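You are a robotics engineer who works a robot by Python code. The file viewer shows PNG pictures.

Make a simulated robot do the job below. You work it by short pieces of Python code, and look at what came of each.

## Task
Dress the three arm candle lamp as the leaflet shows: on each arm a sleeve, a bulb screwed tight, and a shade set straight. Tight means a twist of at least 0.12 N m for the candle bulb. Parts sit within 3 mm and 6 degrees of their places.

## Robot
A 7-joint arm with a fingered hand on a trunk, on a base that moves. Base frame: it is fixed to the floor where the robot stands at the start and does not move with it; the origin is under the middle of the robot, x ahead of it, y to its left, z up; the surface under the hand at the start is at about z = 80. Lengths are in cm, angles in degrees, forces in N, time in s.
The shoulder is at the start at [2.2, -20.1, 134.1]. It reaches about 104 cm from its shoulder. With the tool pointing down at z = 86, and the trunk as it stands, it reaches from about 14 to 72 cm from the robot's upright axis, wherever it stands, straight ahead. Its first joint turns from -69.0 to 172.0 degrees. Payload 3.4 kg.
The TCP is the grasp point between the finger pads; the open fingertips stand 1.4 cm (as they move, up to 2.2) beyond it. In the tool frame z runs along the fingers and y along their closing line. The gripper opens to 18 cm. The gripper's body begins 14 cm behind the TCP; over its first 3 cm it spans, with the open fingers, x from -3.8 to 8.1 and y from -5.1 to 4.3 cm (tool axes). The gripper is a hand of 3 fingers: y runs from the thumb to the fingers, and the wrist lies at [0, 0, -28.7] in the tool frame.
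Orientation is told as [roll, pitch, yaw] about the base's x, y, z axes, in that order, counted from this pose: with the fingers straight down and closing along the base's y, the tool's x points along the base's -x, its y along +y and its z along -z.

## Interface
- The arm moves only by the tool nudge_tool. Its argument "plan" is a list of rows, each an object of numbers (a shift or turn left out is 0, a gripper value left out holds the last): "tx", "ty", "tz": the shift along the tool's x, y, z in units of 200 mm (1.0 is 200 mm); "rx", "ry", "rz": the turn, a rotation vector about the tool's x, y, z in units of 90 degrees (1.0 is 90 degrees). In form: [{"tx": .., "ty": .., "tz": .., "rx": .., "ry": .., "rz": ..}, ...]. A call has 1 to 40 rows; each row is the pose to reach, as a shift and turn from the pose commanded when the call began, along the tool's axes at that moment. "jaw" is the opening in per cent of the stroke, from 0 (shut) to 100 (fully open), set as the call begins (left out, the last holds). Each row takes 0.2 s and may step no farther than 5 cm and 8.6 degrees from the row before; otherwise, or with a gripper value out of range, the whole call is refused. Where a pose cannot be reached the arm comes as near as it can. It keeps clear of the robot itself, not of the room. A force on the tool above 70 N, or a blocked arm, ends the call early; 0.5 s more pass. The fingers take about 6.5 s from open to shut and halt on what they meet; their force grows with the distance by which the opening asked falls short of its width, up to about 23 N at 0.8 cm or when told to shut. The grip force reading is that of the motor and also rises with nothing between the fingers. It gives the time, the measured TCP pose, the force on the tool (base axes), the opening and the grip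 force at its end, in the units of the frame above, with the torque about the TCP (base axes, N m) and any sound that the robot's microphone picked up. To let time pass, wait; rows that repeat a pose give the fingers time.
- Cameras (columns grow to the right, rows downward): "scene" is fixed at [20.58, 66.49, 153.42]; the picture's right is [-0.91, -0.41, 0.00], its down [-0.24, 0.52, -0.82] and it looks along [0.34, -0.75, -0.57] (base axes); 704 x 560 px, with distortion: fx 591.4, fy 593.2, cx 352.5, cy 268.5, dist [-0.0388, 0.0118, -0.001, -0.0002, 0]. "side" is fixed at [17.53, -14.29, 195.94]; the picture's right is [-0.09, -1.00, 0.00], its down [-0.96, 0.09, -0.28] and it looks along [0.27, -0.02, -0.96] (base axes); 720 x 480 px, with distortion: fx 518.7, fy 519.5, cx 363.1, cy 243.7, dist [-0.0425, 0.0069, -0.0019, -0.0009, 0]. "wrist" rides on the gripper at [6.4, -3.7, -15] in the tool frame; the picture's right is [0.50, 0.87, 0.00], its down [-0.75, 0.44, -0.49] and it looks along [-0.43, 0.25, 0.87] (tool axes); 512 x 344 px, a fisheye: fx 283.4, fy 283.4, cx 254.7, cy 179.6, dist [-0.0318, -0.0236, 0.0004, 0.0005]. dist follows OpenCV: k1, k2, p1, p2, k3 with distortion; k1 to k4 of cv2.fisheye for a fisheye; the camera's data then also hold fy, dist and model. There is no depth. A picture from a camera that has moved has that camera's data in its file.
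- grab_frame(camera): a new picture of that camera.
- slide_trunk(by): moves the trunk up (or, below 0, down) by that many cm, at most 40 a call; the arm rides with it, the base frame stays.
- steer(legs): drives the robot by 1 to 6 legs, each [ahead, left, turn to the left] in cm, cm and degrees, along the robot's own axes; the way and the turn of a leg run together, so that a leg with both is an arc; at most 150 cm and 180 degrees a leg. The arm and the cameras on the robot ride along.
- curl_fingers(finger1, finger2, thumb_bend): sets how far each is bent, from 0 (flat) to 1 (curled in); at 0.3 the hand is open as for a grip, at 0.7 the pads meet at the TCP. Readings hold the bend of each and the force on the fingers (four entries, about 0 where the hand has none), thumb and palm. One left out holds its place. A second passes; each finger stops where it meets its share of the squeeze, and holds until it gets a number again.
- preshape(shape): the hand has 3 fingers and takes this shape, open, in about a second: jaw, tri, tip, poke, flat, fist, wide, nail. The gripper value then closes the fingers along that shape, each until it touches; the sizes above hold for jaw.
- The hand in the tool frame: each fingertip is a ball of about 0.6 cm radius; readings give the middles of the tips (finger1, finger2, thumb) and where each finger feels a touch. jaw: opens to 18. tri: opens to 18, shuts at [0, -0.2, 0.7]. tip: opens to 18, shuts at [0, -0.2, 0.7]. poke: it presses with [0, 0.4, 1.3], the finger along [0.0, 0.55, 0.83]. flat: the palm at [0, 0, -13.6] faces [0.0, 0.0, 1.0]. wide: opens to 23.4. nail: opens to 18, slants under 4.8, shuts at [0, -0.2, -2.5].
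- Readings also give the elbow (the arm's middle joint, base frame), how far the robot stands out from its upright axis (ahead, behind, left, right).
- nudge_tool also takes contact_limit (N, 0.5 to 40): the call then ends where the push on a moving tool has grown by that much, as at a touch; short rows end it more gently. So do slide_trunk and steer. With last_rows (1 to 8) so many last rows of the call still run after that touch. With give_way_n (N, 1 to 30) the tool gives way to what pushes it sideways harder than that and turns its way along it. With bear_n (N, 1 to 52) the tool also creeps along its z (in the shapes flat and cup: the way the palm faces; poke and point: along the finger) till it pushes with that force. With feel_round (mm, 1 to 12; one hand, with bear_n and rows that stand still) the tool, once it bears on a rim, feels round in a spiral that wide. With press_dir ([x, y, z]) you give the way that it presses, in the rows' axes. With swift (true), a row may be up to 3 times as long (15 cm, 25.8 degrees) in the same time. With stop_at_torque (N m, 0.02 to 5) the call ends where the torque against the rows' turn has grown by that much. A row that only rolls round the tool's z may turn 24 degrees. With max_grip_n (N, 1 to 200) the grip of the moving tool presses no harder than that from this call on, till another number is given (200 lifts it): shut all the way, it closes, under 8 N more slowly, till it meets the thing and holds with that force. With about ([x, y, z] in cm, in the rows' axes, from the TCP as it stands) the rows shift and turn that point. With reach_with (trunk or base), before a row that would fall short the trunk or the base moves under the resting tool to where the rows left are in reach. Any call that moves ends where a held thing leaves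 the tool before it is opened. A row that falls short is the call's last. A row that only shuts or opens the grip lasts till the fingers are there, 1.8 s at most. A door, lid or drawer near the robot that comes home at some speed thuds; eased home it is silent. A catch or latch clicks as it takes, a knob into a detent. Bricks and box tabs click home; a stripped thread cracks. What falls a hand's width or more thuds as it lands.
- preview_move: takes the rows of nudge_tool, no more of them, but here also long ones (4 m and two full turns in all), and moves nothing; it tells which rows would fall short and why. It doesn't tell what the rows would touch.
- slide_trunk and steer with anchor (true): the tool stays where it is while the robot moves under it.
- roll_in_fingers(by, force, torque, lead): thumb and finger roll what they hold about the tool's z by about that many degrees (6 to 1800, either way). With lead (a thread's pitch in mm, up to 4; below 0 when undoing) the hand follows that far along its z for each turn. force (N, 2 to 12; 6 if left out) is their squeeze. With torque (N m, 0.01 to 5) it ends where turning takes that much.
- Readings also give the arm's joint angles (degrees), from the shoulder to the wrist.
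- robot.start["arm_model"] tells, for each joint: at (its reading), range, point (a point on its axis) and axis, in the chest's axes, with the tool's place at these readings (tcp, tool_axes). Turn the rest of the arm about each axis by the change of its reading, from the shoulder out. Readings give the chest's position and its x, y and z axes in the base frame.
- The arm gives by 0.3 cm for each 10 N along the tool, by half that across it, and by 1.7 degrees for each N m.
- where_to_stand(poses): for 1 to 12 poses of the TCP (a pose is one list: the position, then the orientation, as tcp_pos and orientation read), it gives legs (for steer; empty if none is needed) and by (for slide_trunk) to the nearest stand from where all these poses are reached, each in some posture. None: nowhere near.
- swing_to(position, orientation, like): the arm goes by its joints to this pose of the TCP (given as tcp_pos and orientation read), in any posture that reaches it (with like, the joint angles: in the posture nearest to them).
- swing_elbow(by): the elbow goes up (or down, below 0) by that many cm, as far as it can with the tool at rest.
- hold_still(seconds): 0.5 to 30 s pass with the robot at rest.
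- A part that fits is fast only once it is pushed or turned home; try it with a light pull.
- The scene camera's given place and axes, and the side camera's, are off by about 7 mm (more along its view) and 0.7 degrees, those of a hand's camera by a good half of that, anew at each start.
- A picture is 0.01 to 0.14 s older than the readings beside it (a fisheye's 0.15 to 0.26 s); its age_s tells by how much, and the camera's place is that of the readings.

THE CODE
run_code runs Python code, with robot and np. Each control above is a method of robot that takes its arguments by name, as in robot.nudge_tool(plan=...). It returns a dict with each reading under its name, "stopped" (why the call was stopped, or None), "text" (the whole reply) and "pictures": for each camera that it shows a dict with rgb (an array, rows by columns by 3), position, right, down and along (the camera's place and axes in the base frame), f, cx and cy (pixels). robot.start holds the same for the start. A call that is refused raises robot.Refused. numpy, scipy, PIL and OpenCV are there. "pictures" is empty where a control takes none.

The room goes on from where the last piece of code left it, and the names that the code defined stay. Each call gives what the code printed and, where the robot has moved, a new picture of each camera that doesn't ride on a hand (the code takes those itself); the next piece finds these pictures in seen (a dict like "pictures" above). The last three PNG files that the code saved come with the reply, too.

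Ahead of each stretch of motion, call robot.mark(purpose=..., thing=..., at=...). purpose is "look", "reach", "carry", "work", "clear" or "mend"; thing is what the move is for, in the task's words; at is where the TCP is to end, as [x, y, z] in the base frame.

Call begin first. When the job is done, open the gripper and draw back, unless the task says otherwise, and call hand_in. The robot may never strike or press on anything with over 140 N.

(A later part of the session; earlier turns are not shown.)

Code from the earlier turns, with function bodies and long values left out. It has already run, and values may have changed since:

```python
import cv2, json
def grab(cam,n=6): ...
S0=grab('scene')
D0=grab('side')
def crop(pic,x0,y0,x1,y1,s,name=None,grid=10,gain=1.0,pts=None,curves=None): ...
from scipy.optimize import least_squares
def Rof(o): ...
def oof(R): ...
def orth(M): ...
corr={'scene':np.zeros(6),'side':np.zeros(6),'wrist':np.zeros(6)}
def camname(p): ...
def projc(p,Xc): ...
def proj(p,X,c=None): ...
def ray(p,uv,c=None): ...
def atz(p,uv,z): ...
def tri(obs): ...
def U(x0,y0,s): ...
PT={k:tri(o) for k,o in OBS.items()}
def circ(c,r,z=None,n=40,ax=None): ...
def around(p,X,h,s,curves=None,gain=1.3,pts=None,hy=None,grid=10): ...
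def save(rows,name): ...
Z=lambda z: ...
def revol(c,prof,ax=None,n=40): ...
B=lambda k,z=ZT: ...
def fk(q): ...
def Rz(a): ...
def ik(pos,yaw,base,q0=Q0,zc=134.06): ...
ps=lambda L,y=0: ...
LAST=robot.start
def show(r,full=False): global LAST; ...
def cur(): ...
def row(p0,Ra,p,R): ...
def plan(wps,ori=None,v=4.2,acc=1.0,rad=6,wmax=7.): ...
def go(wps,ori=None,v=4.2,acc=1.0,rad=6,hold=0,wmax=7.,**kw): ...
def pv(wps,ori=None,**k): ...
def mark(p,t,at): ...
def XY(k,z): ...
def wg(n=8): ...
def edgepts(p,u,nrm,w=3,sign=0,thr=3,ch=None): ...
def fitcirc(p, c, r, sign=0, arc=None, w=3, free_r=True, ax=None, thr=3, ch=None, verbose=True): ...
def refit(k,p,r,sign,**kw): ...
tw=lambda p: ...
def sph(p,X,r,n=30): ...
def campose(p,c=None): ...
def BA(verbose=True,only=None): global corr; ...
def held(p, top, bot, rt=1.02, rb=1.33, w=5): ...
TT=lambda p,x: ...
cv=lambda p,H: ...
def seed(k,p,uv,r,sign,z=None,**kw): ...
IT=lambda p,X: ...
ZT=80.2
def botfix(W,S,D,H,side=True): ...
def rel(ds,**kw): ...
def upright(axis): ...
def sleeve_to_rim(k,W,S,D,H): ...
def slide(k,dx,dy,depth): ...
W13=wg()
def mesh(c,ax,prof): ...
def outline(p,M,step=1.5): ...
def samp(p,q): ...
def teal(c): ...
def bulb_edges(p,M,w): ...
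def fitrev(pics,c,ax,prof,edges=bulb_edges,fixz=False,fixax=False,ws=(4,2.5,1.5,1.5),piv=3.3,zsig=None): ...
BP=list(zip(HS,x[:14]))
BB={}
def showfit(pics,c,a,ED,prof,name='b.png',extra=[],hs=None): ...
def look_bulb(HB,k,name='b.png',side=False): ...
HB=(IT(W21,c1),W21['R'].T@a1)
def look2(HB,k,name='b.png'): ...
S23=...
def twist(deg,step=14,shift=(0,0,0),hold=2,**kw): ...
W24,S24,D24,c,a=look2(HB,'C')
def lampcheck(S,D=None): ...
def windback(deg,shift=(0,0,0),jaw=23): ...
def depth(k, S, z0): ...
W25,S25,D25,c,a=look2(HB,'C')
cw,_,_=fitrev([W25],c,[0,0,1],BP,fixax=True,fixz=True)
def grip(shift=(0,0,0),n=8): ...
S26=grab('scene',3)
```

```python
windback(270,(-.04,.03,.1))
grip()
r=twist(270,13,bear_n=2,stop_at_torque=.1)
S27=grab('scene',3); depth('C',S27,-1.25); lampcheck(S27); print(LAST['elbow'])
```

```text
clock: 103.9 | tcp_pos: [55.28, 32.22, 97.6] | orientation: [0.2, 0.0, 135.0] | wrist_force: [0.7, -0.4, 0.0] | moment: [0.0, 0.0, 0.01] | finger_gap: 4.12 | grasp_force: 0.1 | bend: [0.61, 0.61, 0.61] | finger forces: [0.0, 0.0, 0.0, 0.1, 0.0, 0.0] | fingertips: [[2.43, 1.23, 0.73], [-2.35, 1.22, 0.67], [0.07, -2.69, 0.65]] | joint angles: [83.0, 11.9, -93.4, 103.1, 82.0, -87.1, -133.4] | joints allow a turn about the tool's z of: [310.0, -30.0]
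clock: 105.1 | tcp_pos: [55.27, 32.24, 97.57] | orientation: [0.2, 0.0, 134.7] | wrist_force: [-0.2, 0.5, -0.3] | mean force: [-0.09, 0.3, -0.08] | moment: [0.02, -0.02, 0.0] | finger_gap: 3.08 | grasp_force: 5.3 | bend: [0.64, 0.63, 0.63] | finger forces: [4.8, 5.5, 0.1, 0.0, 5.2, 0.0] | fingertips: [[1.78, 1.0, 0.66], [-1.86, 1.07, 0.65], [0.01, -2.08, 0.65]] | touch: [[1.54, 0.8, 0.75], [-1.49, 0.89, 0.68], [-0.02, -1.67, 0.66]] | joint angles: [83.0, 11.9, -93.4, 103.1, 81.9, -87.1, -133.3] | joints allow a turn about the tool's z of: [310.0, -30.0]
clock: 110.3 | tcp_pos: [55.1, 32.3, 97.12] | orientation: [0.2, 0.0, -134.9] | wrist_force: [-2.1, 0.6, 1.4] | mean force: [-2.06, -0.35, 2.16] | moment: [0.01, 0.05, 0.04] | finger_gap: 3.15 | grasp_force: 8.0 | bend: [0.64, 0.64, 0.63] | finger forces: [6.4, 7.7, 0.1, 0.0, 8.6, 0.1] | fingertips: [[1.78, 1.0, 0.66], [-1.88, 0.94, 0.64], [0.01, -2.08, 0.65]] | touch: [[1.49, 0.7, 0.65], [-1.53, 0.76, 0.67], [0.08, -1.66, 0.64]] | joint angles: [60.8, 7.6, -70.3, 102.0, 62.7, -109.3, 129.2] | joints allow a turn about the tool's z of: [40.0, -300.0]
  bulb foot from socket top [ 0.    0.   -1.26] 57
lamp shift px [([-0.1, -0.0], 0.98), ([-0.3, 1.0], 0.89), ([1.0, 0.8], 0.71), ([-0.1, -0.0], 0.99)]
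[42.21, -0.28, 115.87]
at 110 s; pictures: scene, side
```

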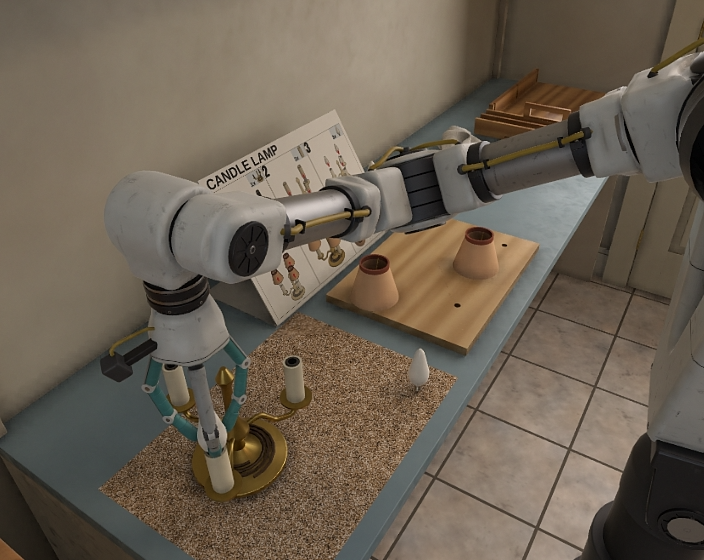

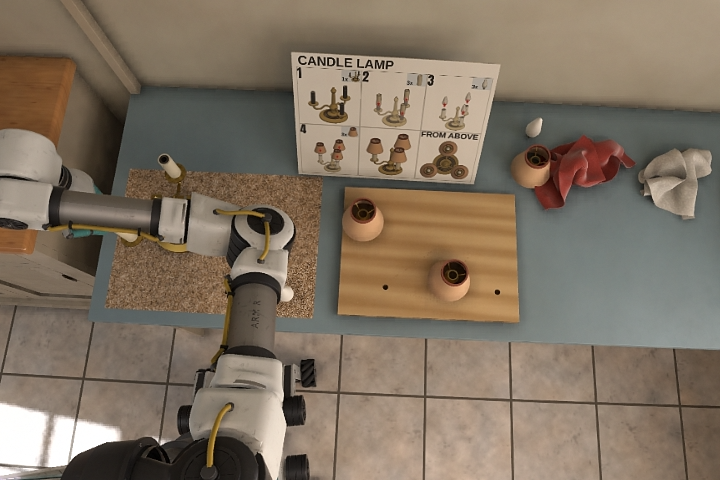

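```python
windback(260,(-.04,0,.25))
grip()
r=twist(260,9,bear_n=2,stop_at_torque=.12)
S28=grab('scene',3); depth('C',S28,-1.35); lampcheck(S28); print(LAST['elbow'])
```

```text
clock: 114.7 | tcp_pos: [55.18, 32.21, 97.37] | orientation: [0.2, -0.1, 124.9] | wrist_force: [0.6, 0.3, -0.2] | moment: [0.04, 0.01, -0.03] | finger_gap: 4.05 | grasp_force: 0.1 | bend: [0.61, 0.61, 0.61] | finger forces: [0.0, 0.0, 0.0, 0.0, 0.1, 0.0] | fingertips: [[2.32, 1.28, 0.71], [-2.3, 1.27, 0.78], [-0.01, -2.7, 0.68]] | joint angles: [82.4, 12.0, -93.0, 103.1, 81.5, -87.5, -123.4] | joints allow a turn about the tool's z of: [300.0, -40.0]
clock: 115.9 | tcp_pos: [55.1, 32.33, 97.38] | orientation: [0.2, -0.1, 124.8] | wrist_force: [0.0, 0.0, -1.1] | mean force: [0.12, 0.33, 0.11] | moment: [0.02, -0.06, 0.0] | finger_gap: 3.1 | grasp_force: 5.9 | bend: [0.63, 0.64, 0.63] | finger forces: [4.4, 5.3, 0.0, 0.0, 5.4, 0.1] | fingertips: [[1.91, 1.17, 0.72], [-1.81, 1.2, 0.65], [0.05, -2.07, 0.73]] | touch: [[1.45, 0.87, 0.67], [-1.42, 0.73, 0.7], [-0.1, -1.64, 0.71]] | joint angles: [82.4, 11.9, -93.0, 103.1, 81.4, -87.5, -123.3] | joints allow a turn about the tool's z of: [300.0, -40.0]
clock: 121.8 | tcp_pos: [55.15, 32.21, 97.26] | orientation: [0.0, 0.0, -87.8] | wrist_force: [-0.7, -0.8, 0.2] | moment: [-0.06, -0.02, 0.12] | finger_gap: 3.1 | grasp_force: 8.1 | bend: [0.64, 0.64, 0.63] | finger forces: [6.6, 8.1, 0.0, 0.0, 7.6, 0.1] | fingertips: [[1.93, 1.1, 0.61], [-1.81, 1.2, 0.65], [-0.02, -2.03, 0.7]] | touch: [[1.48, 0.8, 0.58], [-1.46, 0.91, 0.65], [0.0, -1.55, 0.69]] | joint angles: [66.0, 9.6, -76.0, 102.5, 67.9, -103.9, 84.9] | joints allow a turn about the tool's z of: [90.0, -260.0] | stopped in row 26: the torque grew by the amount asked; the commanded pose is now the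 measured one
  bulb foot from socket top [ 0.    0.   -1.39] 85
lamp shift px [([-0.9, 3.0], 0.62), ([-0.3, 1.0], 0.89), ([0.0, 0.9], 0.9), ([-0.1, -0.0], 0.99)]
[43.5, -1.73, 118.82]
at 122 s; pictures: scene, side
```

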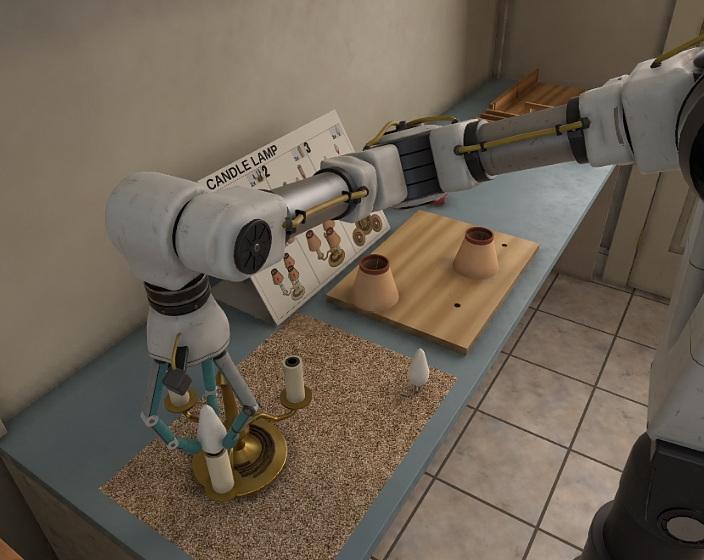

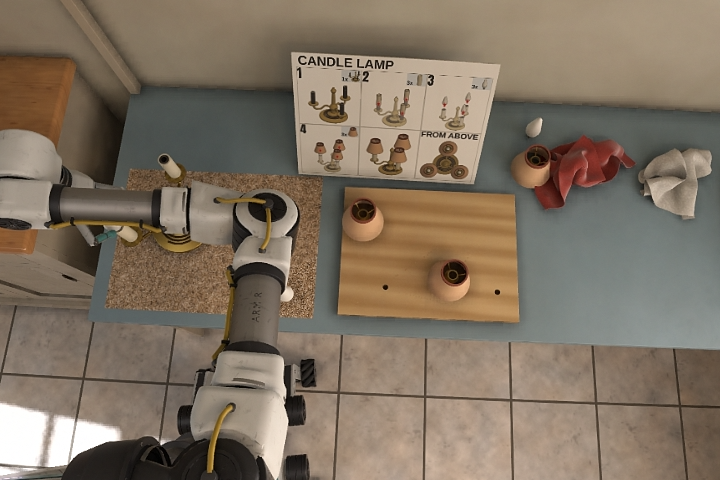

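```python
def snug(deg,lim=.1):
    n=int(np.ceil(deg/1.5)); rows=[{'rz':deg*(i+1)/n/90} for i in range(n)]
    return show(robot.nudge_tool(plan=rows+[rows[-1]]*2,stop_at_torque=lim))
snug(5)
show(robot.hold_still(seconds=.5),True)
S29=grab('scene',3); depth('C',S29,-1.39); lampcheck(S29)
```

```text
clock: 124.2 | tcp_pos: [55.18, 32.19, 97.23] | orientation: [0.0, -0.1, -92.2] | wrist_force: [-1.9, 0.4, 2.1] | mean force: [-1.71, 0.16, 2.17] | moment: [-0.03, 0.02, 0.21] | finger_gap: 3.16 | grasp_force: 7.6 | bend: [0.64, 0.64, 0.63] | finger forces: [7.3, 7.7, 0.1, 0.0, 8.0, 0.0] | fingertips: [[1.93, 1.1, 0.61], [-1.88, 0.98, 0.7], [-0.05, -2.07, 0.79]] | touch: [[1.51, 0.75, 0.7], [-1.44, 0.91, 0.75], [-0.04, -1.67, 0.68]] | joint angles: [68.3, 10.4, -78.6, 102.5, 70.0, -101.4, 90.0] | joints allow a turn about the tool's z of: [90.0, -260.0]
clock: 124.7
tcp_pos: [55.18, 32.19, 97.23]
orientation: [0.0, -0.1, -92.2]
wrist_force: [-2.6, 1.0, 1.9]
mean force: [-2.0, 0.68, 2.39]
moment: [-0.03, 0.0, 0.19]
finger_gap: 3.16
grasp_force: 7.5
shape: tip
bend: [0.64, 0.64, 0.63]
finger forces: [7.2, 7.7, 0.1, 0.0, 8.1, 0.0]
fingertips: [[1.93, 1.1, 0.61], [-1.88, 0.98, 0.7], [-0.05, -2.07, 0.79]]
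touch: [[1.51, 0.8, 0.62], [-1.41, 0.91, 0.81], [0.0, -1.75, 0.66]]
joint angles: [68.3, 10.4, -78.6, 102.5, 70.0, -101.4, 90.0]
elbow: [43.96, -2.13, 120.03]
trunk travel left (down, up): [-44.5, 9.7]
robot x, y, heading: [6.11, 21.75, -0.2]
stands out: [53.6, 28.1, 25.6, 30.3]
chest position: [6.42, 21.57, 133.96]
chest axes: [[1.0, -0.0017, -0.0077], [0.0017, 1.0, 0.0019], [0.0077, -0.0019, 1.0]]
  bulb foot from socket top [ 0.    0.   -1.39] 82
lamp shift px [([0.8, 2.4], 0.39), ([-0.3, 1.0], 0.89), ([0.1, 1.0], 0.9), ([-0.1, -0.1], 0.99)]
at 125 s; pictures: scene, side
```

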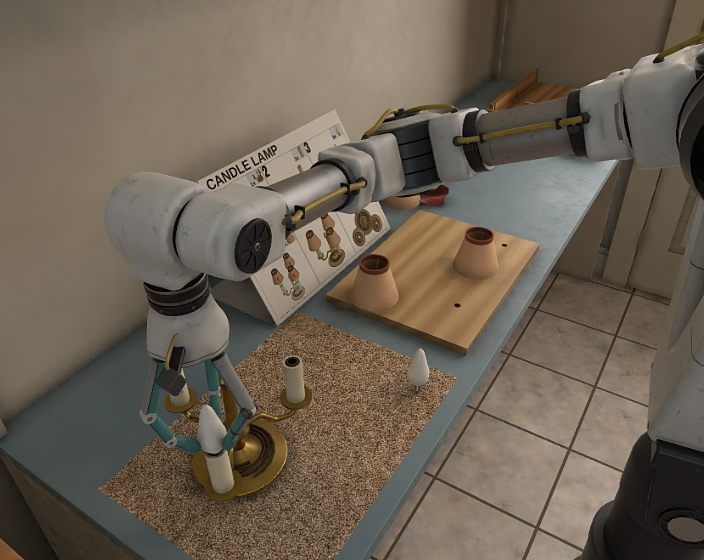

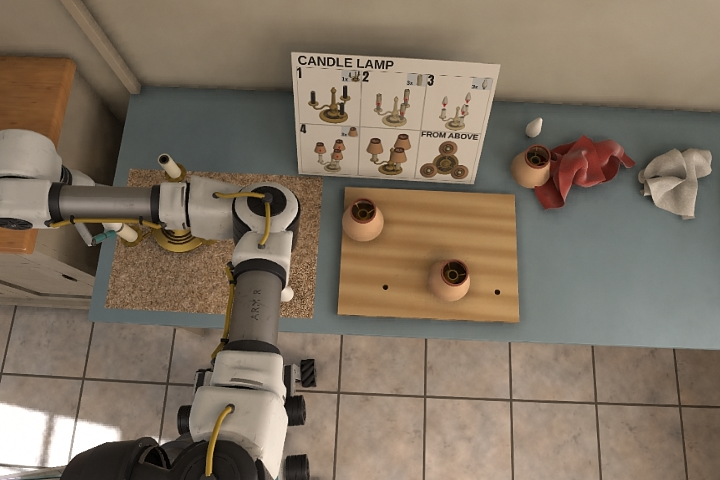

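```python
BB['b2']=fitrev([S0,D0,W13],XY('b2',ZT),[0,0,1],BP,fixax=True,fixz=True)[0]; PT['b2'][:2]=BB['b2'][:2]
mark('clear','bulb',XY('C',107))
show(robot.nudge_tool(plan=[{}],jaw=28))
mark('reach','bulb',XY('b2',84.4))
wps=[XY('C',110),[49,8,104],XY('b2',97),XY('b2',89)]
pv(wps,[0,0,20],v=4.2,acc=1,rad=4.5)
go(wps,[0,0,20],v=4.2,acc=1,rad=4.5)
W30=wg(); S30=grab('scene',3); D30=grab('side',3)
c,a,ED=fitrev([W30],BB['b2'],[0,0,1],BP,fixax=True,fixz=True,ws=(7,4,2.5,1.5,1.5)); off=c-W30['tcp']; print(off)
c,a,ED=fitrev([W30,S30],c,[0,0,1],BP); print(c-W30['tcp'])
showfit([W30,S30],c,a,ED,BP); depth('C',S30,-1.39); lampcheck(S30)
```

```text
base [40.25 -0.13 80.2 ] pivot [40.25 -0.13 83.5 ] lean [-0. -0.] n [89, 47, 62] med 0.21
clock: 125.9 | tcp_pos: [55.2, 32.1, 97.3] | orientation: [0.0, 0.0, -92.5] | wrist_force: [-0.6, 0.1, -0.3] | mean force: [-0.92, 0.27, 0.99] | moment: [0.02, 0.0, -0.03] | finger_gap: 5.03 | grasp_force: 0.1 | bend: [0.59, 0.59, 0.59] | finger forces: [0.0, 0.1, 0.0, 0.0, 0.0, 0.0] | fingertips: [[2.74, 1.51, 0.63], [-2.68, 1.6, 0.8], [-0.01, -3.14, 0.64]] | joint angles: [68.3, 10.3, -78.5, 102.4, 70.0, -101.4, 90.3] | joints allow a turn about the tool's z of: [90.0, -260.0]
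would fall short: row 16, 17, 18 (row 16: joint 4, 6 at its end (1 is at the shoulder); short by 3.3 cm and 7.0 degrees; another posture of the arm reaches the last pose; with reach_with the robot looks for a place from which the rows are in reach)
fingertips at the last pose, as now bent (base frame): [[37.0, 0.5, 88.3], [42.1, 2.4, 88.2], [41.1, -2.9, 88.3]]
clock: 130.6 | tcp_pos: [42.8, 2.53, 98.92] | orientation: [-0.3, 0.3, -2.9] | wrist_force: [-0.5, 1.0, -0.8] | moment: [0.01, 0.0, 0.0] | finger_gap: 5.07 | grasp_force: 0.1 | bend: [0.59, 0.59, 0.59] | finger forces: [0.1, 0.1, 0.0, 0.0, 0.1, 0.0] | fingertips: [[2.74, 1.51, 0.63], [-2.68, 1.6, 0.8], [-0.01, -3.14, 0.64]] | joint angles: [36.2, 49.5, -43.4, 144.0, 70.3, -115.9, -11.1] | out of reach, approached as far as the arm can: row 16 (row 16: joint 4, 6 at its end (1 is at the shoulder); short by 3.4 cm and 7.0 degrees) | joints allow a turn about the tool's z of: [180.0, -160.0]
  base [40.06 -0.06 80.2 ] pivot [40.06 -0.06 83.5 ] lean [0. 0.] n [67] med 0.18
[ -2.74  -2.59 -18.72]
  base [39.95 -0.   80.3 ] pivot [40.06 -0.06 83.6 ] lean [ 1.99 -0.89] n [67, 86] med 0.26
[ -2.85  -2.53 -18.62]
  bulb foot from socket top [ 0.    0.   -1.39] 126
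lamp shift px [([0.0, 0.0], 1.0), ([-0.4, 1.0], 0.89), ([0.0, 0.9], 0.9), ([-0.0, 0.0], 1.0)]
at 131 s; pictures: scene, side, b.png
```

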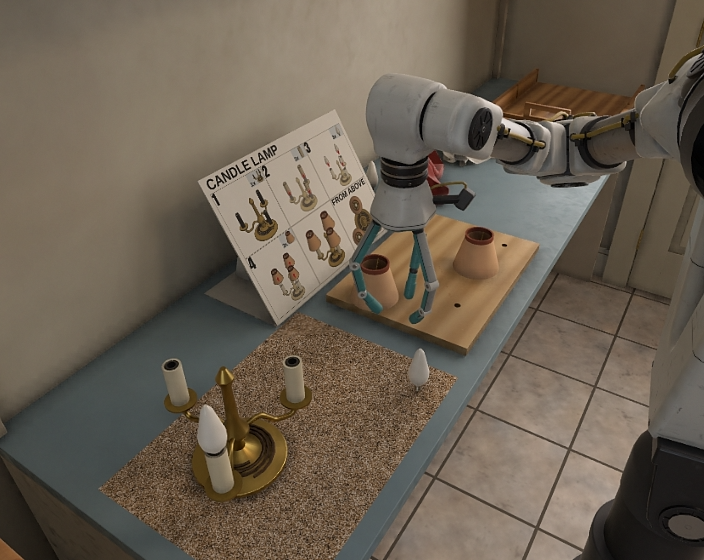

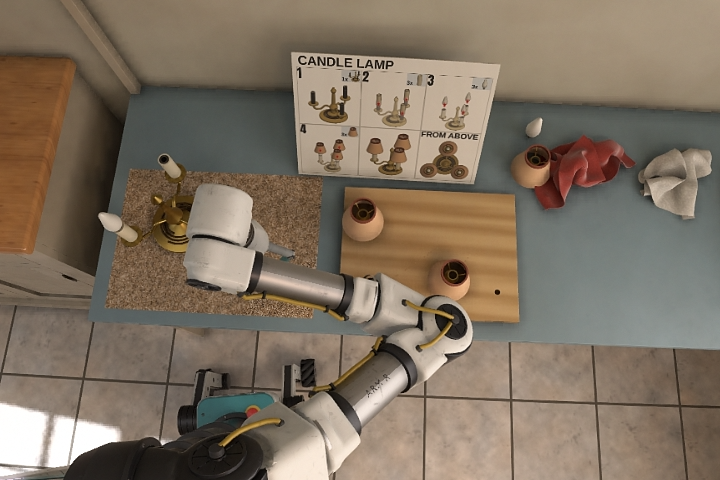

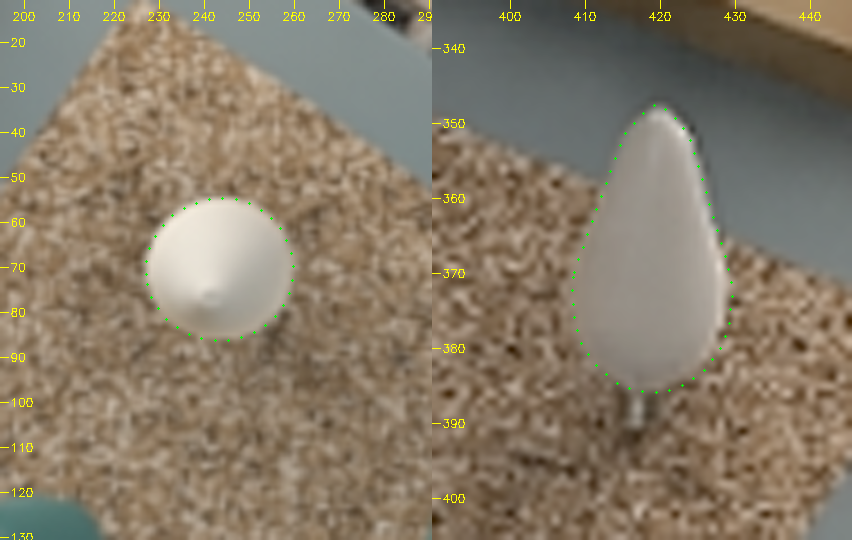

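```python
print(robot.preview_move(plan=[{}])); print(tw(W30))
for wps in([[42,.6,93],XY('b2',88)],[[42.3,.8,92],XY('b2',87.5)],[[42,.6,93],XY('b2',88),XY('b2',84.3)]):
    for y in(0,20): pv(wps,[0,0,y],v=2,acc=.7,rad=2)
```

```text
{'stopped': None, 'text': 'every row is in reach\nfingertips at the last pose, as now bent (base frame): [[40.4, 4.2, 98.3], [45.8, 4.0, 98.2], [42.8, -0.5, 98.3]]', 'every row is in reach': '', 'fingertips at the last pose, as now bent (base frame)': [[40.4, 4.2, 98.3], [45.8, 4.0, 98.2], [42.8, -0.5, 98.3]], 'pictures': {}}
[[40.14  4.17 98.3 ]
 [45.55  3.99 98.1 ]
 [42.65 -0.61 98.3 ]]
every row is in reach
fingertips at the last pose, as now bent (base frame): [[37.8, 1.4, 87.3], [43.2, 1.5, 87.2], [40.5, -3.2, 87.3]]
every row is in reach
fingertips at the last pose, as now bent (base frame): [[37.4, 0.4, 87.3], [42.5, 2.3, 87.2], [41.5, -3.0, 87.3]]
every row is in reach
fingertips at the last pose, as now bent (base frame): [[37.8, 1.4, 86.8], [43.2, 1.5, 86.7], [40.5, -3.2, 86.8]]
every row is in reach
fingertips at the last pose, as now bent (base frame): [[37.4, 0.4, 86.8], [42.5, 2.3, 86.7], [41.5, -3.0, 86.8]]
every row is in reach
fingertips at the last pose, as now bent (base frame): [[37.8, 1.4, 83.6], [43.2, 1.5, 83.5], [40.5, -3.2, 83.6]]
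every row is in reach
fingertips at the last pose, as now bent (base frame): [[37.4, 0.4, 83.6], [42.5, 2.3, 83.5], [41.5, -3.0, 83.6]]
at 131 s; pictures: scene, side
```

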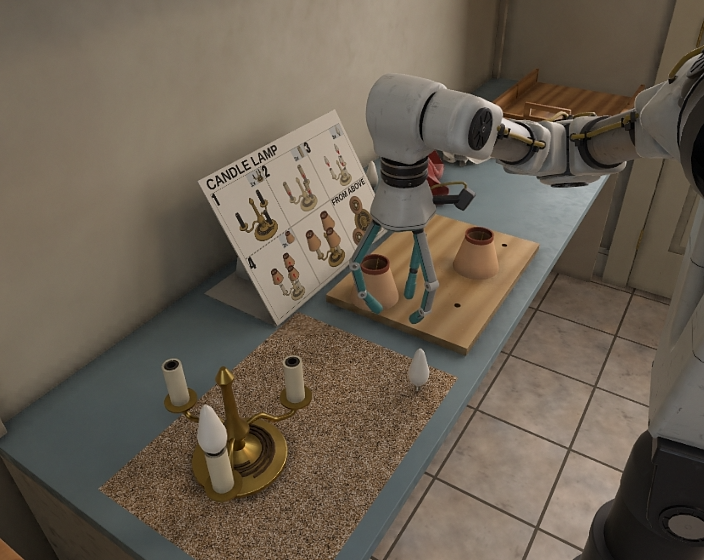

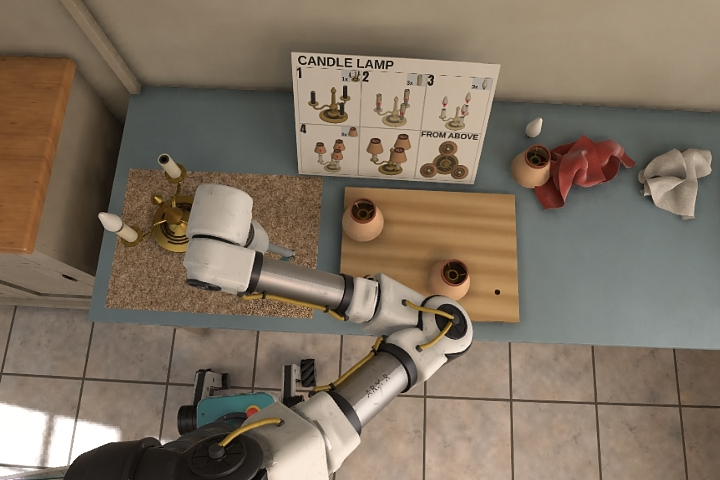

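```python
def go(wps,ori=None,v=4.2,acc=1.0,rad=6,hold=0,wmax=7.,**kw):
    rows=plan(wps,ori,v,acc,rad,wmax); rows+=[rows[-1]]*hold
    t=robot.preview_move(plan=rows)['text']
    if not t.startswith('every row'): raise RuntimeError(t)
    return show(robot.nudge_tool(plan=rows,**kw))
go([[41.9,.6,93],[40.1,-.12,88]],[0,0,20],v=2,acc=.7,rad=2)
W31=wg(); S31=grab('scene',3)
c,a,ED=fitrev([W31],BB['b2'],[0,0,1],BP,fixax=True,fixz=True,ws=(7,4,2.5,1.5,1.5)); off=c-W31['tcp']; print(off)
c,a,ED=fitrev([W31,S31],c,[0,0,1],BP); print(c-W31['tcp'])
showfit([W31,S31],c,a,ED,BP)
```

```text
clock: 132.7 | tcp_pos: [40.16, -0.15, 88.03] | orientation: [0.4, 0.1, 19.8] | wrist_force: [-0.5, 0.3, -0.3] | moment: [0.01, -0.01, 0.02] | finger_gap: 5.07 | grasp_force: 0.1 | bend: [0.59, 0.59, 0.59] | finger forces: [0.1, 0.0, 0.1, 0.1, 0.1, 0.1] | fingertips: [[2.74, 1.51, 0.63], [-2.68, 1.6, 0.8], [-0.01, -3.14, 0.64]] | joint angles: [29.5, 60.3, -59.6, 140.9, 53.8, -94.5, -38.8] | joints allow a turn about the tool's z of: [220.0, -140.0]
  base [40.15 -0.09 80.2 ] pivot [40.15 -0.09 83.5 ] lean [ 0. -0.] n [113] med 0.21
[-0.01  0.06 -7.83]
  base [40.15 -0.07 80.25] pivot [40.15 -0.09 83.55] lean [-0.01 -0.28] n [114, 92] med 0.23
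[-0.01  0.08 -7.78]
at 133 s; pictures: scene, side, b.png
```

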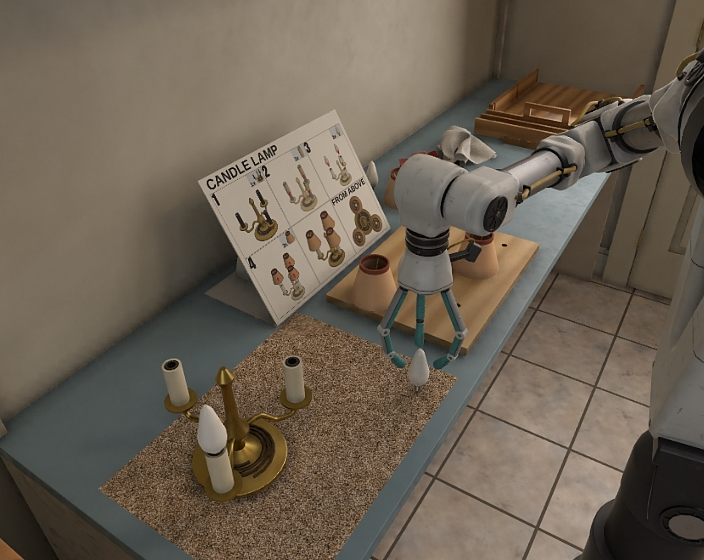

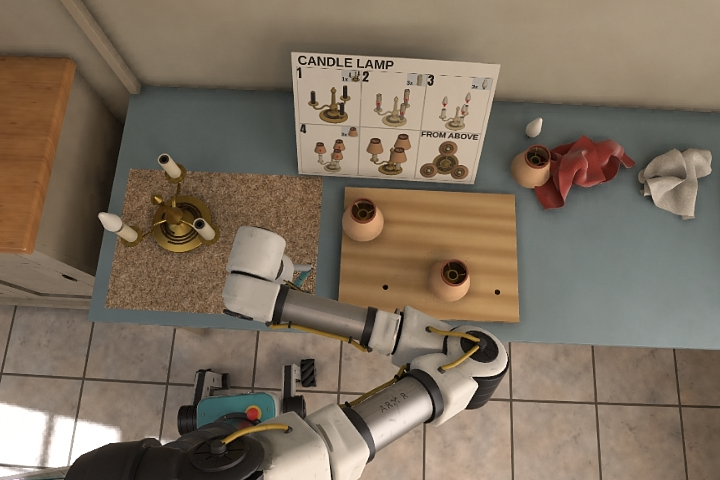

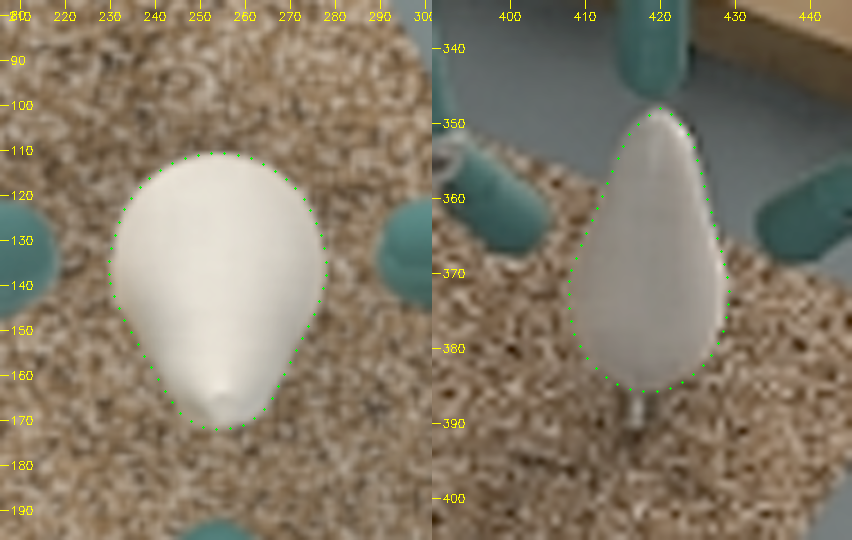

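```python
p0,_=cur()
go([[p0[0]-.02,p0[1],84.35]],[0.1,0,20],v=1.4,acc=.5,jaw=24)
W32=wg(); c,a,ED=fitrev([W32],c,[0,0,1],BP,fixax=True,fixz=True); off=c-W32['tcp']; print(off)
assert np.hypot(off[0]-.02,off[1]-.05)<.18
show(robot.nudge_tool(plan=[{},{},{}],jaw=0,max_grip_n=7))
W33=wg(); S33=grab('scene',3); c,a,ED=fitrev([W33,S33],c,[0,0,1],BP,ws=(6,4,2.5,1.5,1.5)); HB=(IT(W33,c),W33['R'].T@a); print(HB)
assert 2.7<LAST['finger_gap']<3.6 and a[2]>.997
mark('carry','bulb',XY('A',98))
p0,_=cur()
go([[p0[0],p0[1],87.5],[49,0,98],[63,8,106.5],XY('A',106.5),XY('A',102.7)],[0,0,132],v=4,acc=.9,wmax=8.3,rad=4)
def anchor_wrist(W,k,S_obs=True):
    cw,_=fitcirc(W,PT[k],.58,1,w=2.5,thr=1.5,arc=(0,130)); d=PT[k]-cw; print('  wrist view off by',-d)
    campose(W); corr[id(W)]=np.r_[W['_R'].T@d,0,0,0]; return d
def bulb_over(k,HB):
    W=wg(); S=grab('scene',3); D=grab('side',3); d=anchor_wrist(W,k)
    c,a=TT(W,HB[0])+d,W['R']@HB[1]
    for pics in([W,S],[S,D],[W,S,D]):
        c1,a1,ED=fitrev(pics,c,a,BP); print('   from socket',c1-PT[k],'in tool',IT(W,c1-d))
        if len(pics)==2 and pics[0] is W: c,a=c1,a1
    showfit(pics,c,a,ED,BP,extra=[circ(PT[k],.58),circ(c,.55,ax=a)]); return W,S,D,c,a,(IT(W,c-d),W['R'].T@a)
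W34,S34,D34,c,a,HB=bulb_over('A',HB)
```

```text
clock: 134.1 | tcp_pos: [40.22, -0.15, 84.44] | orientation: [0.0, 0.1, 20.4] | wrist_force: [-0.5, 0.3, -0.3] | moment: [0.01, 0.02, -0.01] | finger_gap: 4.3 | grasp_force: 0.1 | bend: [0.61, 0.6, 0.6] | finger forces: [0.1, 0.0, 0.0, 0.0, 0.0, 0.0] | fingertips: [[2.38, 1.38, 0.72], [-2.4, 1.31, 0.73], [-0.02, -2.79, 0.6]] | joint angles: [26.9, 58.8, -62.4, 137.3, 48.5, -91.6, -40.4] | joints allow a turn about the tool's z of: [230.0, -140.0]
  base [40.31 -0.12 80.25] pivot [40.31 -0.12 83.55] lean [-0. -0.] n [130] med 0.28
[ 0.09  0.03 -4.19]
clock: 135.5 | tcp_pos: [40.19, -0.07, 84.29] | orientation: [0.0, 0.0, 20.4] | wrist_force: [-0.8, 0.6, 0.0] | mean force: [-0.18, 0.16, 0.05] | moment: [0.03, 0.02, 0.01] | finger_gap: 3.2 | grasp_force: 6.8 | bend: [0.63, 0.64, 0.63] | finger forces: [5.6, 5.6, 0.1, 0.1, 5.5, 0.0] | fingertips: [[1.85, 1.05, 0.7], [-1.63, 1.01, 0.75], [-0.06, -2.16, 0.57]] | touch: [[1.46, 0.88, 0.73], [-1.3, 0.8, 0.74], [-0.01, -1.75, 0.59]] | joint angles: [26.9, 58.9, -62.4, 137.3, 48.5, -91.5, -40.5] | joints allow a turn about the tool's z of: [230.0, -140.0]
  base [40.19 -0.   80.43] pivot [40.14 -0.04 83.73] lean [-0.79 -0.71] n [105, 59] med 0.18
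(array([-0.02,  0.07,  3.86]), array([ 0.02, -0.01, -1.  ]))
clock: 139.5 | tcp_pos: [69.3, 22.68, 102.77] | orientation: [-0.2, 0.2, 132.0] | wrist_force: [0.0, -0.1, -0.4] | moment: [0.01, 0.01, -0.01] | finger_gap: 3.12 | grasp_force: 7.2 | bend: [0.63, 0.64, 0.63] | finger forces: [5.7, 5.6, 0.0, 0.0, 6.5, 0.0] | fingertips: [[1.93, 1.04, 0.77], [-1.63, 1.01, 0.75], [0.03, -2.19, 0.73]] | touch: [[1.55, 0.84, 0.75], [-1.35, 0.78, 0.7], [0.07, -1.81, 0.66]] | joint angles: [81.6, 15.3, -80.6, 83.1, 80.2, -95.8, -155.5] | joints allow a turn about the tool's z of: [330.0, -10.0]
  fit wrist [69.1  22.85 94.7 ] r 0.573 n 51 / 52 rms 0.15
  wrist view off by [-0.15  0.04 -0.  ]
  base [69.54 22.78 98.74] pivot [ 69.47  22.76 102.04] lean [-1.15 -0.37] n [90, 74] med 0.13
   from socket [ 0.28 -0.03  4.04] in tool [-0.06 -0.14  4.03]
  base [69.51 22.8  98.71] pivot [ 69.48  22.75 102.01] lean [-0.65 -0.82] n [75, 15] med 0.12
   from socket [ 0.26 -0.01  4.01] in tool [-0.09 -0.14  4.06]
  base [69.55 22.78 98.75] pivot [ 69.48  22.76 102.04] lean [-1.23 -0.37] n [91, 73, 14] med 0.13
   from socket [ 0.29 -0.03  4.05] in tool [-0.06 -0.15  4.02]
at 140 s; pictures: scene, side, b.png
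```

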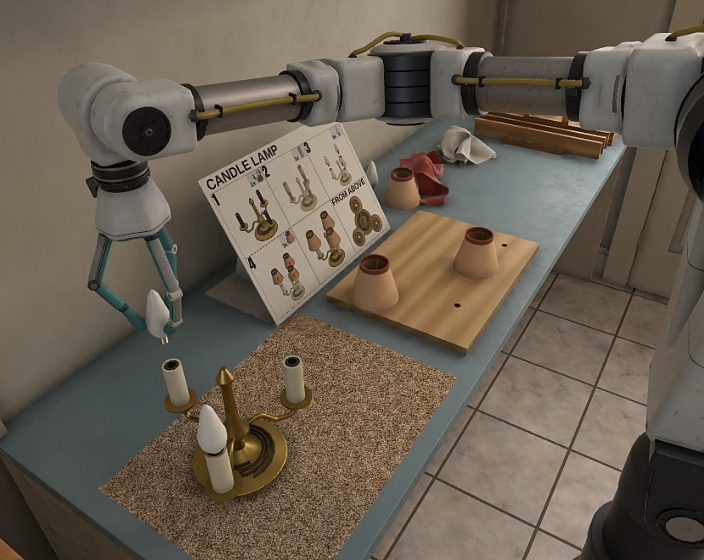

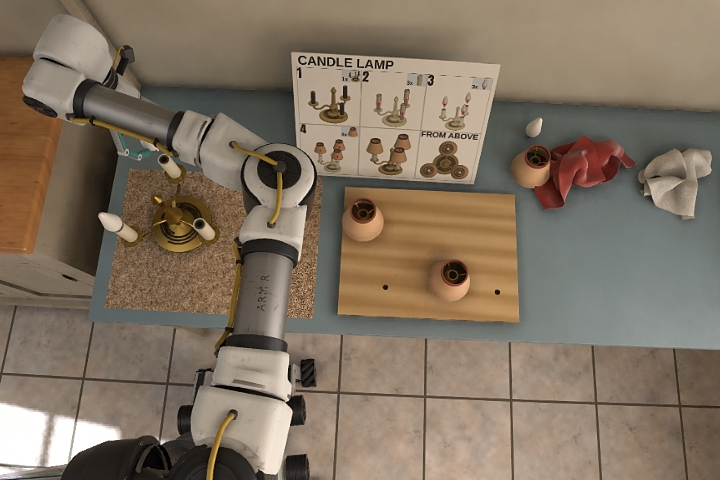

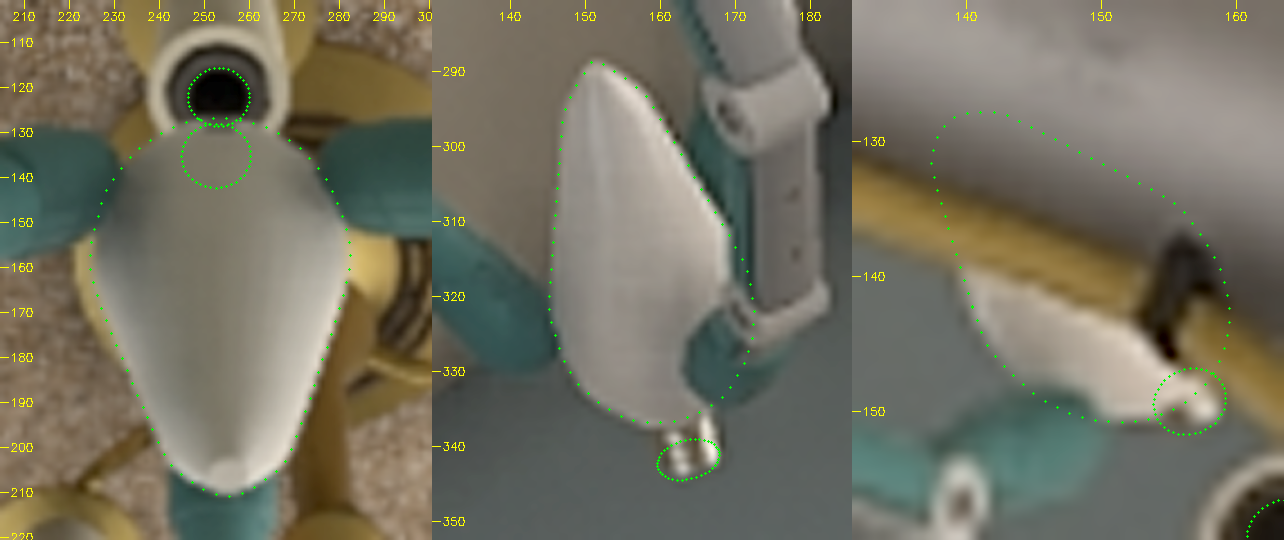

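```python
def to_mouth(k,W,c,a,HB,name='b.png'):
    p0,Ra=cur(); y=LAST['orientation'][2]; Rb=Rof([0,0,y])
    rim0,_=fitcirc(W,PT[k]-Z(.1),1.03,1,w=2,arc=(0,70),free_r=False)
    go([p0+(PT[k]+Z(.45)-c)+(Ra-Rb)@HB[0]],Rb,v=1.2,acc=.5)
    W=wg(); S=grab('scene',3); D=grab('side',3)
    rim,_=fitcirc(W,rim0,1.03,1,w=3.5,arc=(0,45),free_r=False); d=rim0-rim; campose(W); corr[id(W)]=np.r_[W['_R'].T@d,0,0,0]; print('  d',d)
    res=[]
    for pics in([W,S],[S,D],[W,S,D]):
        c1,a1,ED=fitrev(pics,TT(W,HB[0])+d,W['R']@HB[1],BP,fixax=True,zsig=.05); print('   from socket',c1-PT[k]); res.append(c1-PT[k])
    showfit(pics,c1,a1,ED,BP,name,extra=[circ(PT[k],.58),circ(c1,.55,ax=a1),circ(rim0,1.03)]); return res
res=to_mouth('A',W34,c,a,HB)
```

```text
fit wrist [69.28 22.8  94.6 ] r 1.030 n 28 / 28 rms 0.16
clock: 141.0 | tcp_pos: [69.16, 22.74, 99.18] | orientation: [0.4, 0.0, 131.9] | wrist_force: [0.1, 0.8, -0.3] | moment: [0.01, 0.0, 0.0] | finger_gap: 3.16 | grasp_force: 6.2 | bend: [0.63, 0.64, 0.63] | finger forces: [6.2, 6.0, 0.0, 0.0, 6.4, 0.0] | fingertips: [[1.93, 1.04, 0.77], [-1.63, 1.01, 0.75], [0.03, -2.19, 0.73]] | touch: [[1.5, 0.77, 0.67], [-1.27, 0.78, 0.69], [0.1, -1.65, 0.72]] | joint angles: [78.8, 15.0, -82.0, 81.9, 78.2, -93.6, -156.2] | joints allow a turn about the tool's z of: [340.0, -10.0]
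  fit wrist [69.24 22.83 94.6 ] r 1.030 n 18 / 18 rms 0.12
  d [ 0.04 -0.03  0.  ]
  base [69.34 22.76 95.12] pivot [69.3  22.76 98.42] lean [-0.57 -0.12] n [99, 67] med 0.19
   from socket [ 0.08 -0.05  0.42]
  base [69.35 22.75 95.14] pivot [69.31 22.75 98.44] lean [-0.57 -0.12] n [68, 14] med 0.11
   from socket [ 0.09 -0.06  0.45]
  base [69.34 22.76 95.12] pivot [69.31 22.76 98.42] lean [-0.57 -0.12] n [99, 67, 14] med 0.18
   from socket [ 0.08 -0.05  0.42]
at 141 s; pictures: scene, side, b.png
```

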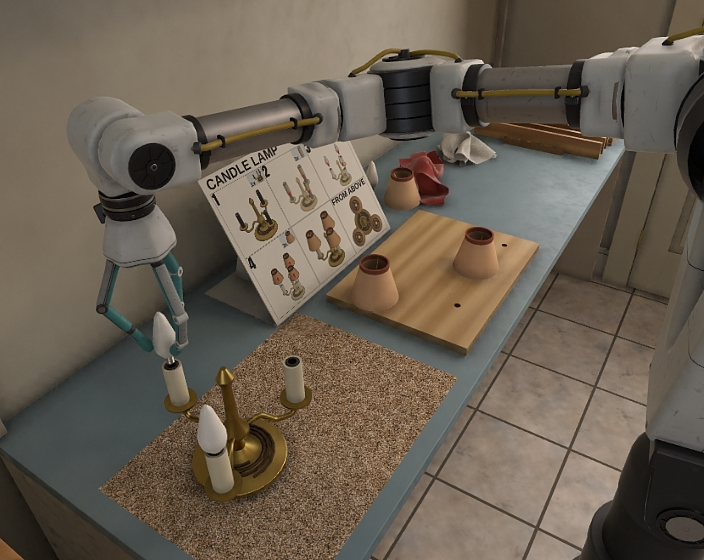

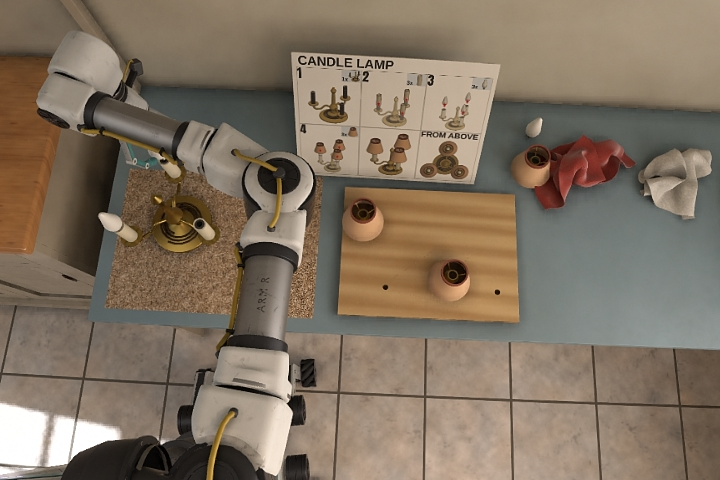

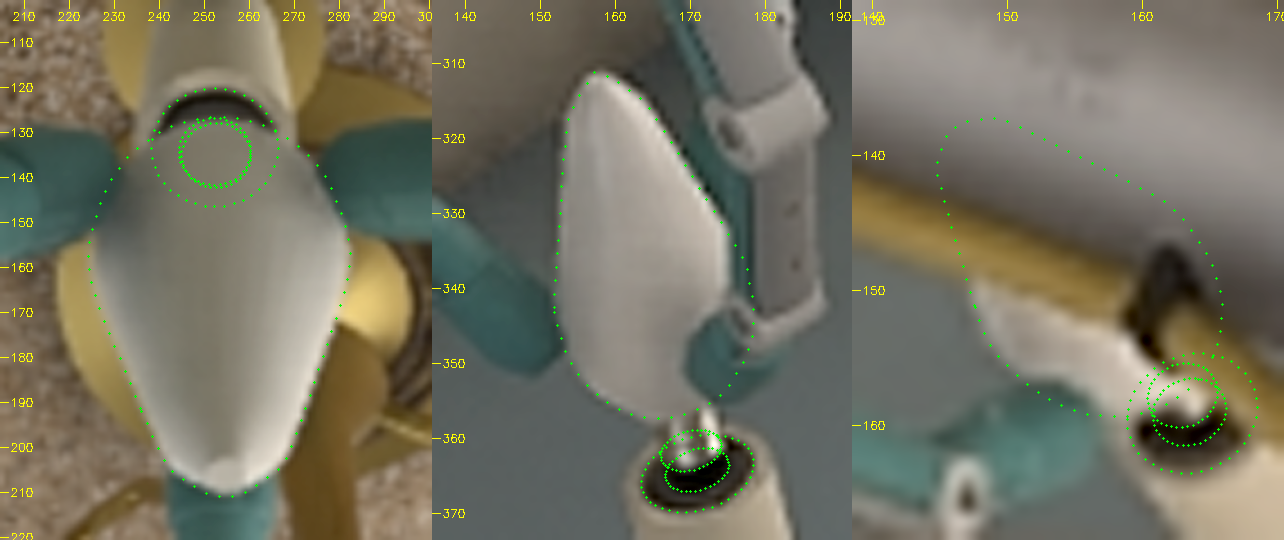

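```python
d=res[-1]
rel([[-d[0],-d[1],-z] for z in np.arange(.08,1.6,.14)],contact_limit=2.5)
S35=grab('scene',3); z=depth('A',S35,-.6)
if z<-.5:
    mark('work','bulb',XY('A',97.3))
    r=twist(295,17,shift=(.04,.03,0),bear_n=2,stop_at_torque=.1,hold=2)
    S36=grab('scene',3); depth('A',S36,-.85); lampcheck(S36); print(LAST['elbow'])
    save([[around(p,PT['A']+Z(2),36,7) for p in(S35,S36)]],'b.png')
```

```text
clock: 143.7 | tcp_pos: [69.06, 22.83, 98.04] | orientation: [0.3, 0.0, 131.9] | wrist_force: [1.4, 1.3, 1.2] | moment: [0.03, -0.01, -0.01] | finger_gap: 3.18 | grasp_force: 7.1 | bend: [0.64, 0.64, 0.62] | finger forces: [6.0, 5.9, 0.0, 0.0, 7.3, 0.0] | fingertips: [[1.93, 1.04, 0.77], [-1.63, 1.01, 0.75], [-0.07, -2.22, 0.69]] | touch: [[1.62, 0.71, 0.67], [-1.28, 0.8, 0.69], [0.01, -1.71, 0.76]] | joint angles: [77.9, 15.0, -82.3, 81.9, 77.4, -92.8, -156.2] | joints allow a turn about the tool's z of: [340.0, -10.0] | stopped in row 11: the force on the tool changed by as much as was asked; the commanded pose now lies on the row's line, as far along as the tool got
  bulb foot from socket top [-0.   -0.   -0.69] 66
clock: 148.4 | tcp_pos: [69.14, 22.68, 97.99] | orientation: [0.2, 0.0, -163.1] | wrist_force: [1.5, -0.4, 1.4] | mean force: [2.23, -0.07, 1.13] | moment: [-0.02, -0.03, 0.06] | finger_gap: 3.24 | grasp_force: 7.1 | bend: [0.63, 0.64, 0.62] | finger forces: [6.3, 6.1, 0.1, 0.0, 5.9, 0.0] | fingertips: [[1.93, 1.04, 0.77], [-1.63, 1.01, 0.75], [0.04, -2.1, 0.64]] | touch: [[1.59, 0.77, 0.69], [-1.22, 0.8, 0.77], [-0.06, -1.67, 0.59]] | joint angles: [54.3, -0.2, -43.6, 77.6, 38.2, -116.7, 121.8] | joints allow a turn about the tool's z of: [40.0, -310.0]
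  bulb foot from socket top [-0.01 -0.01 -0.88] 59
lamp shift px [([0.0, 0.1], 1.0), ([-0.3, 1.0], 0.89), ([0.0, 0.9], 0.9), ([-0.1, -0.1], 0.99)]
[40.34, 4.13, 113.25]
at 148 s; pictures: scene, side, b.png
```

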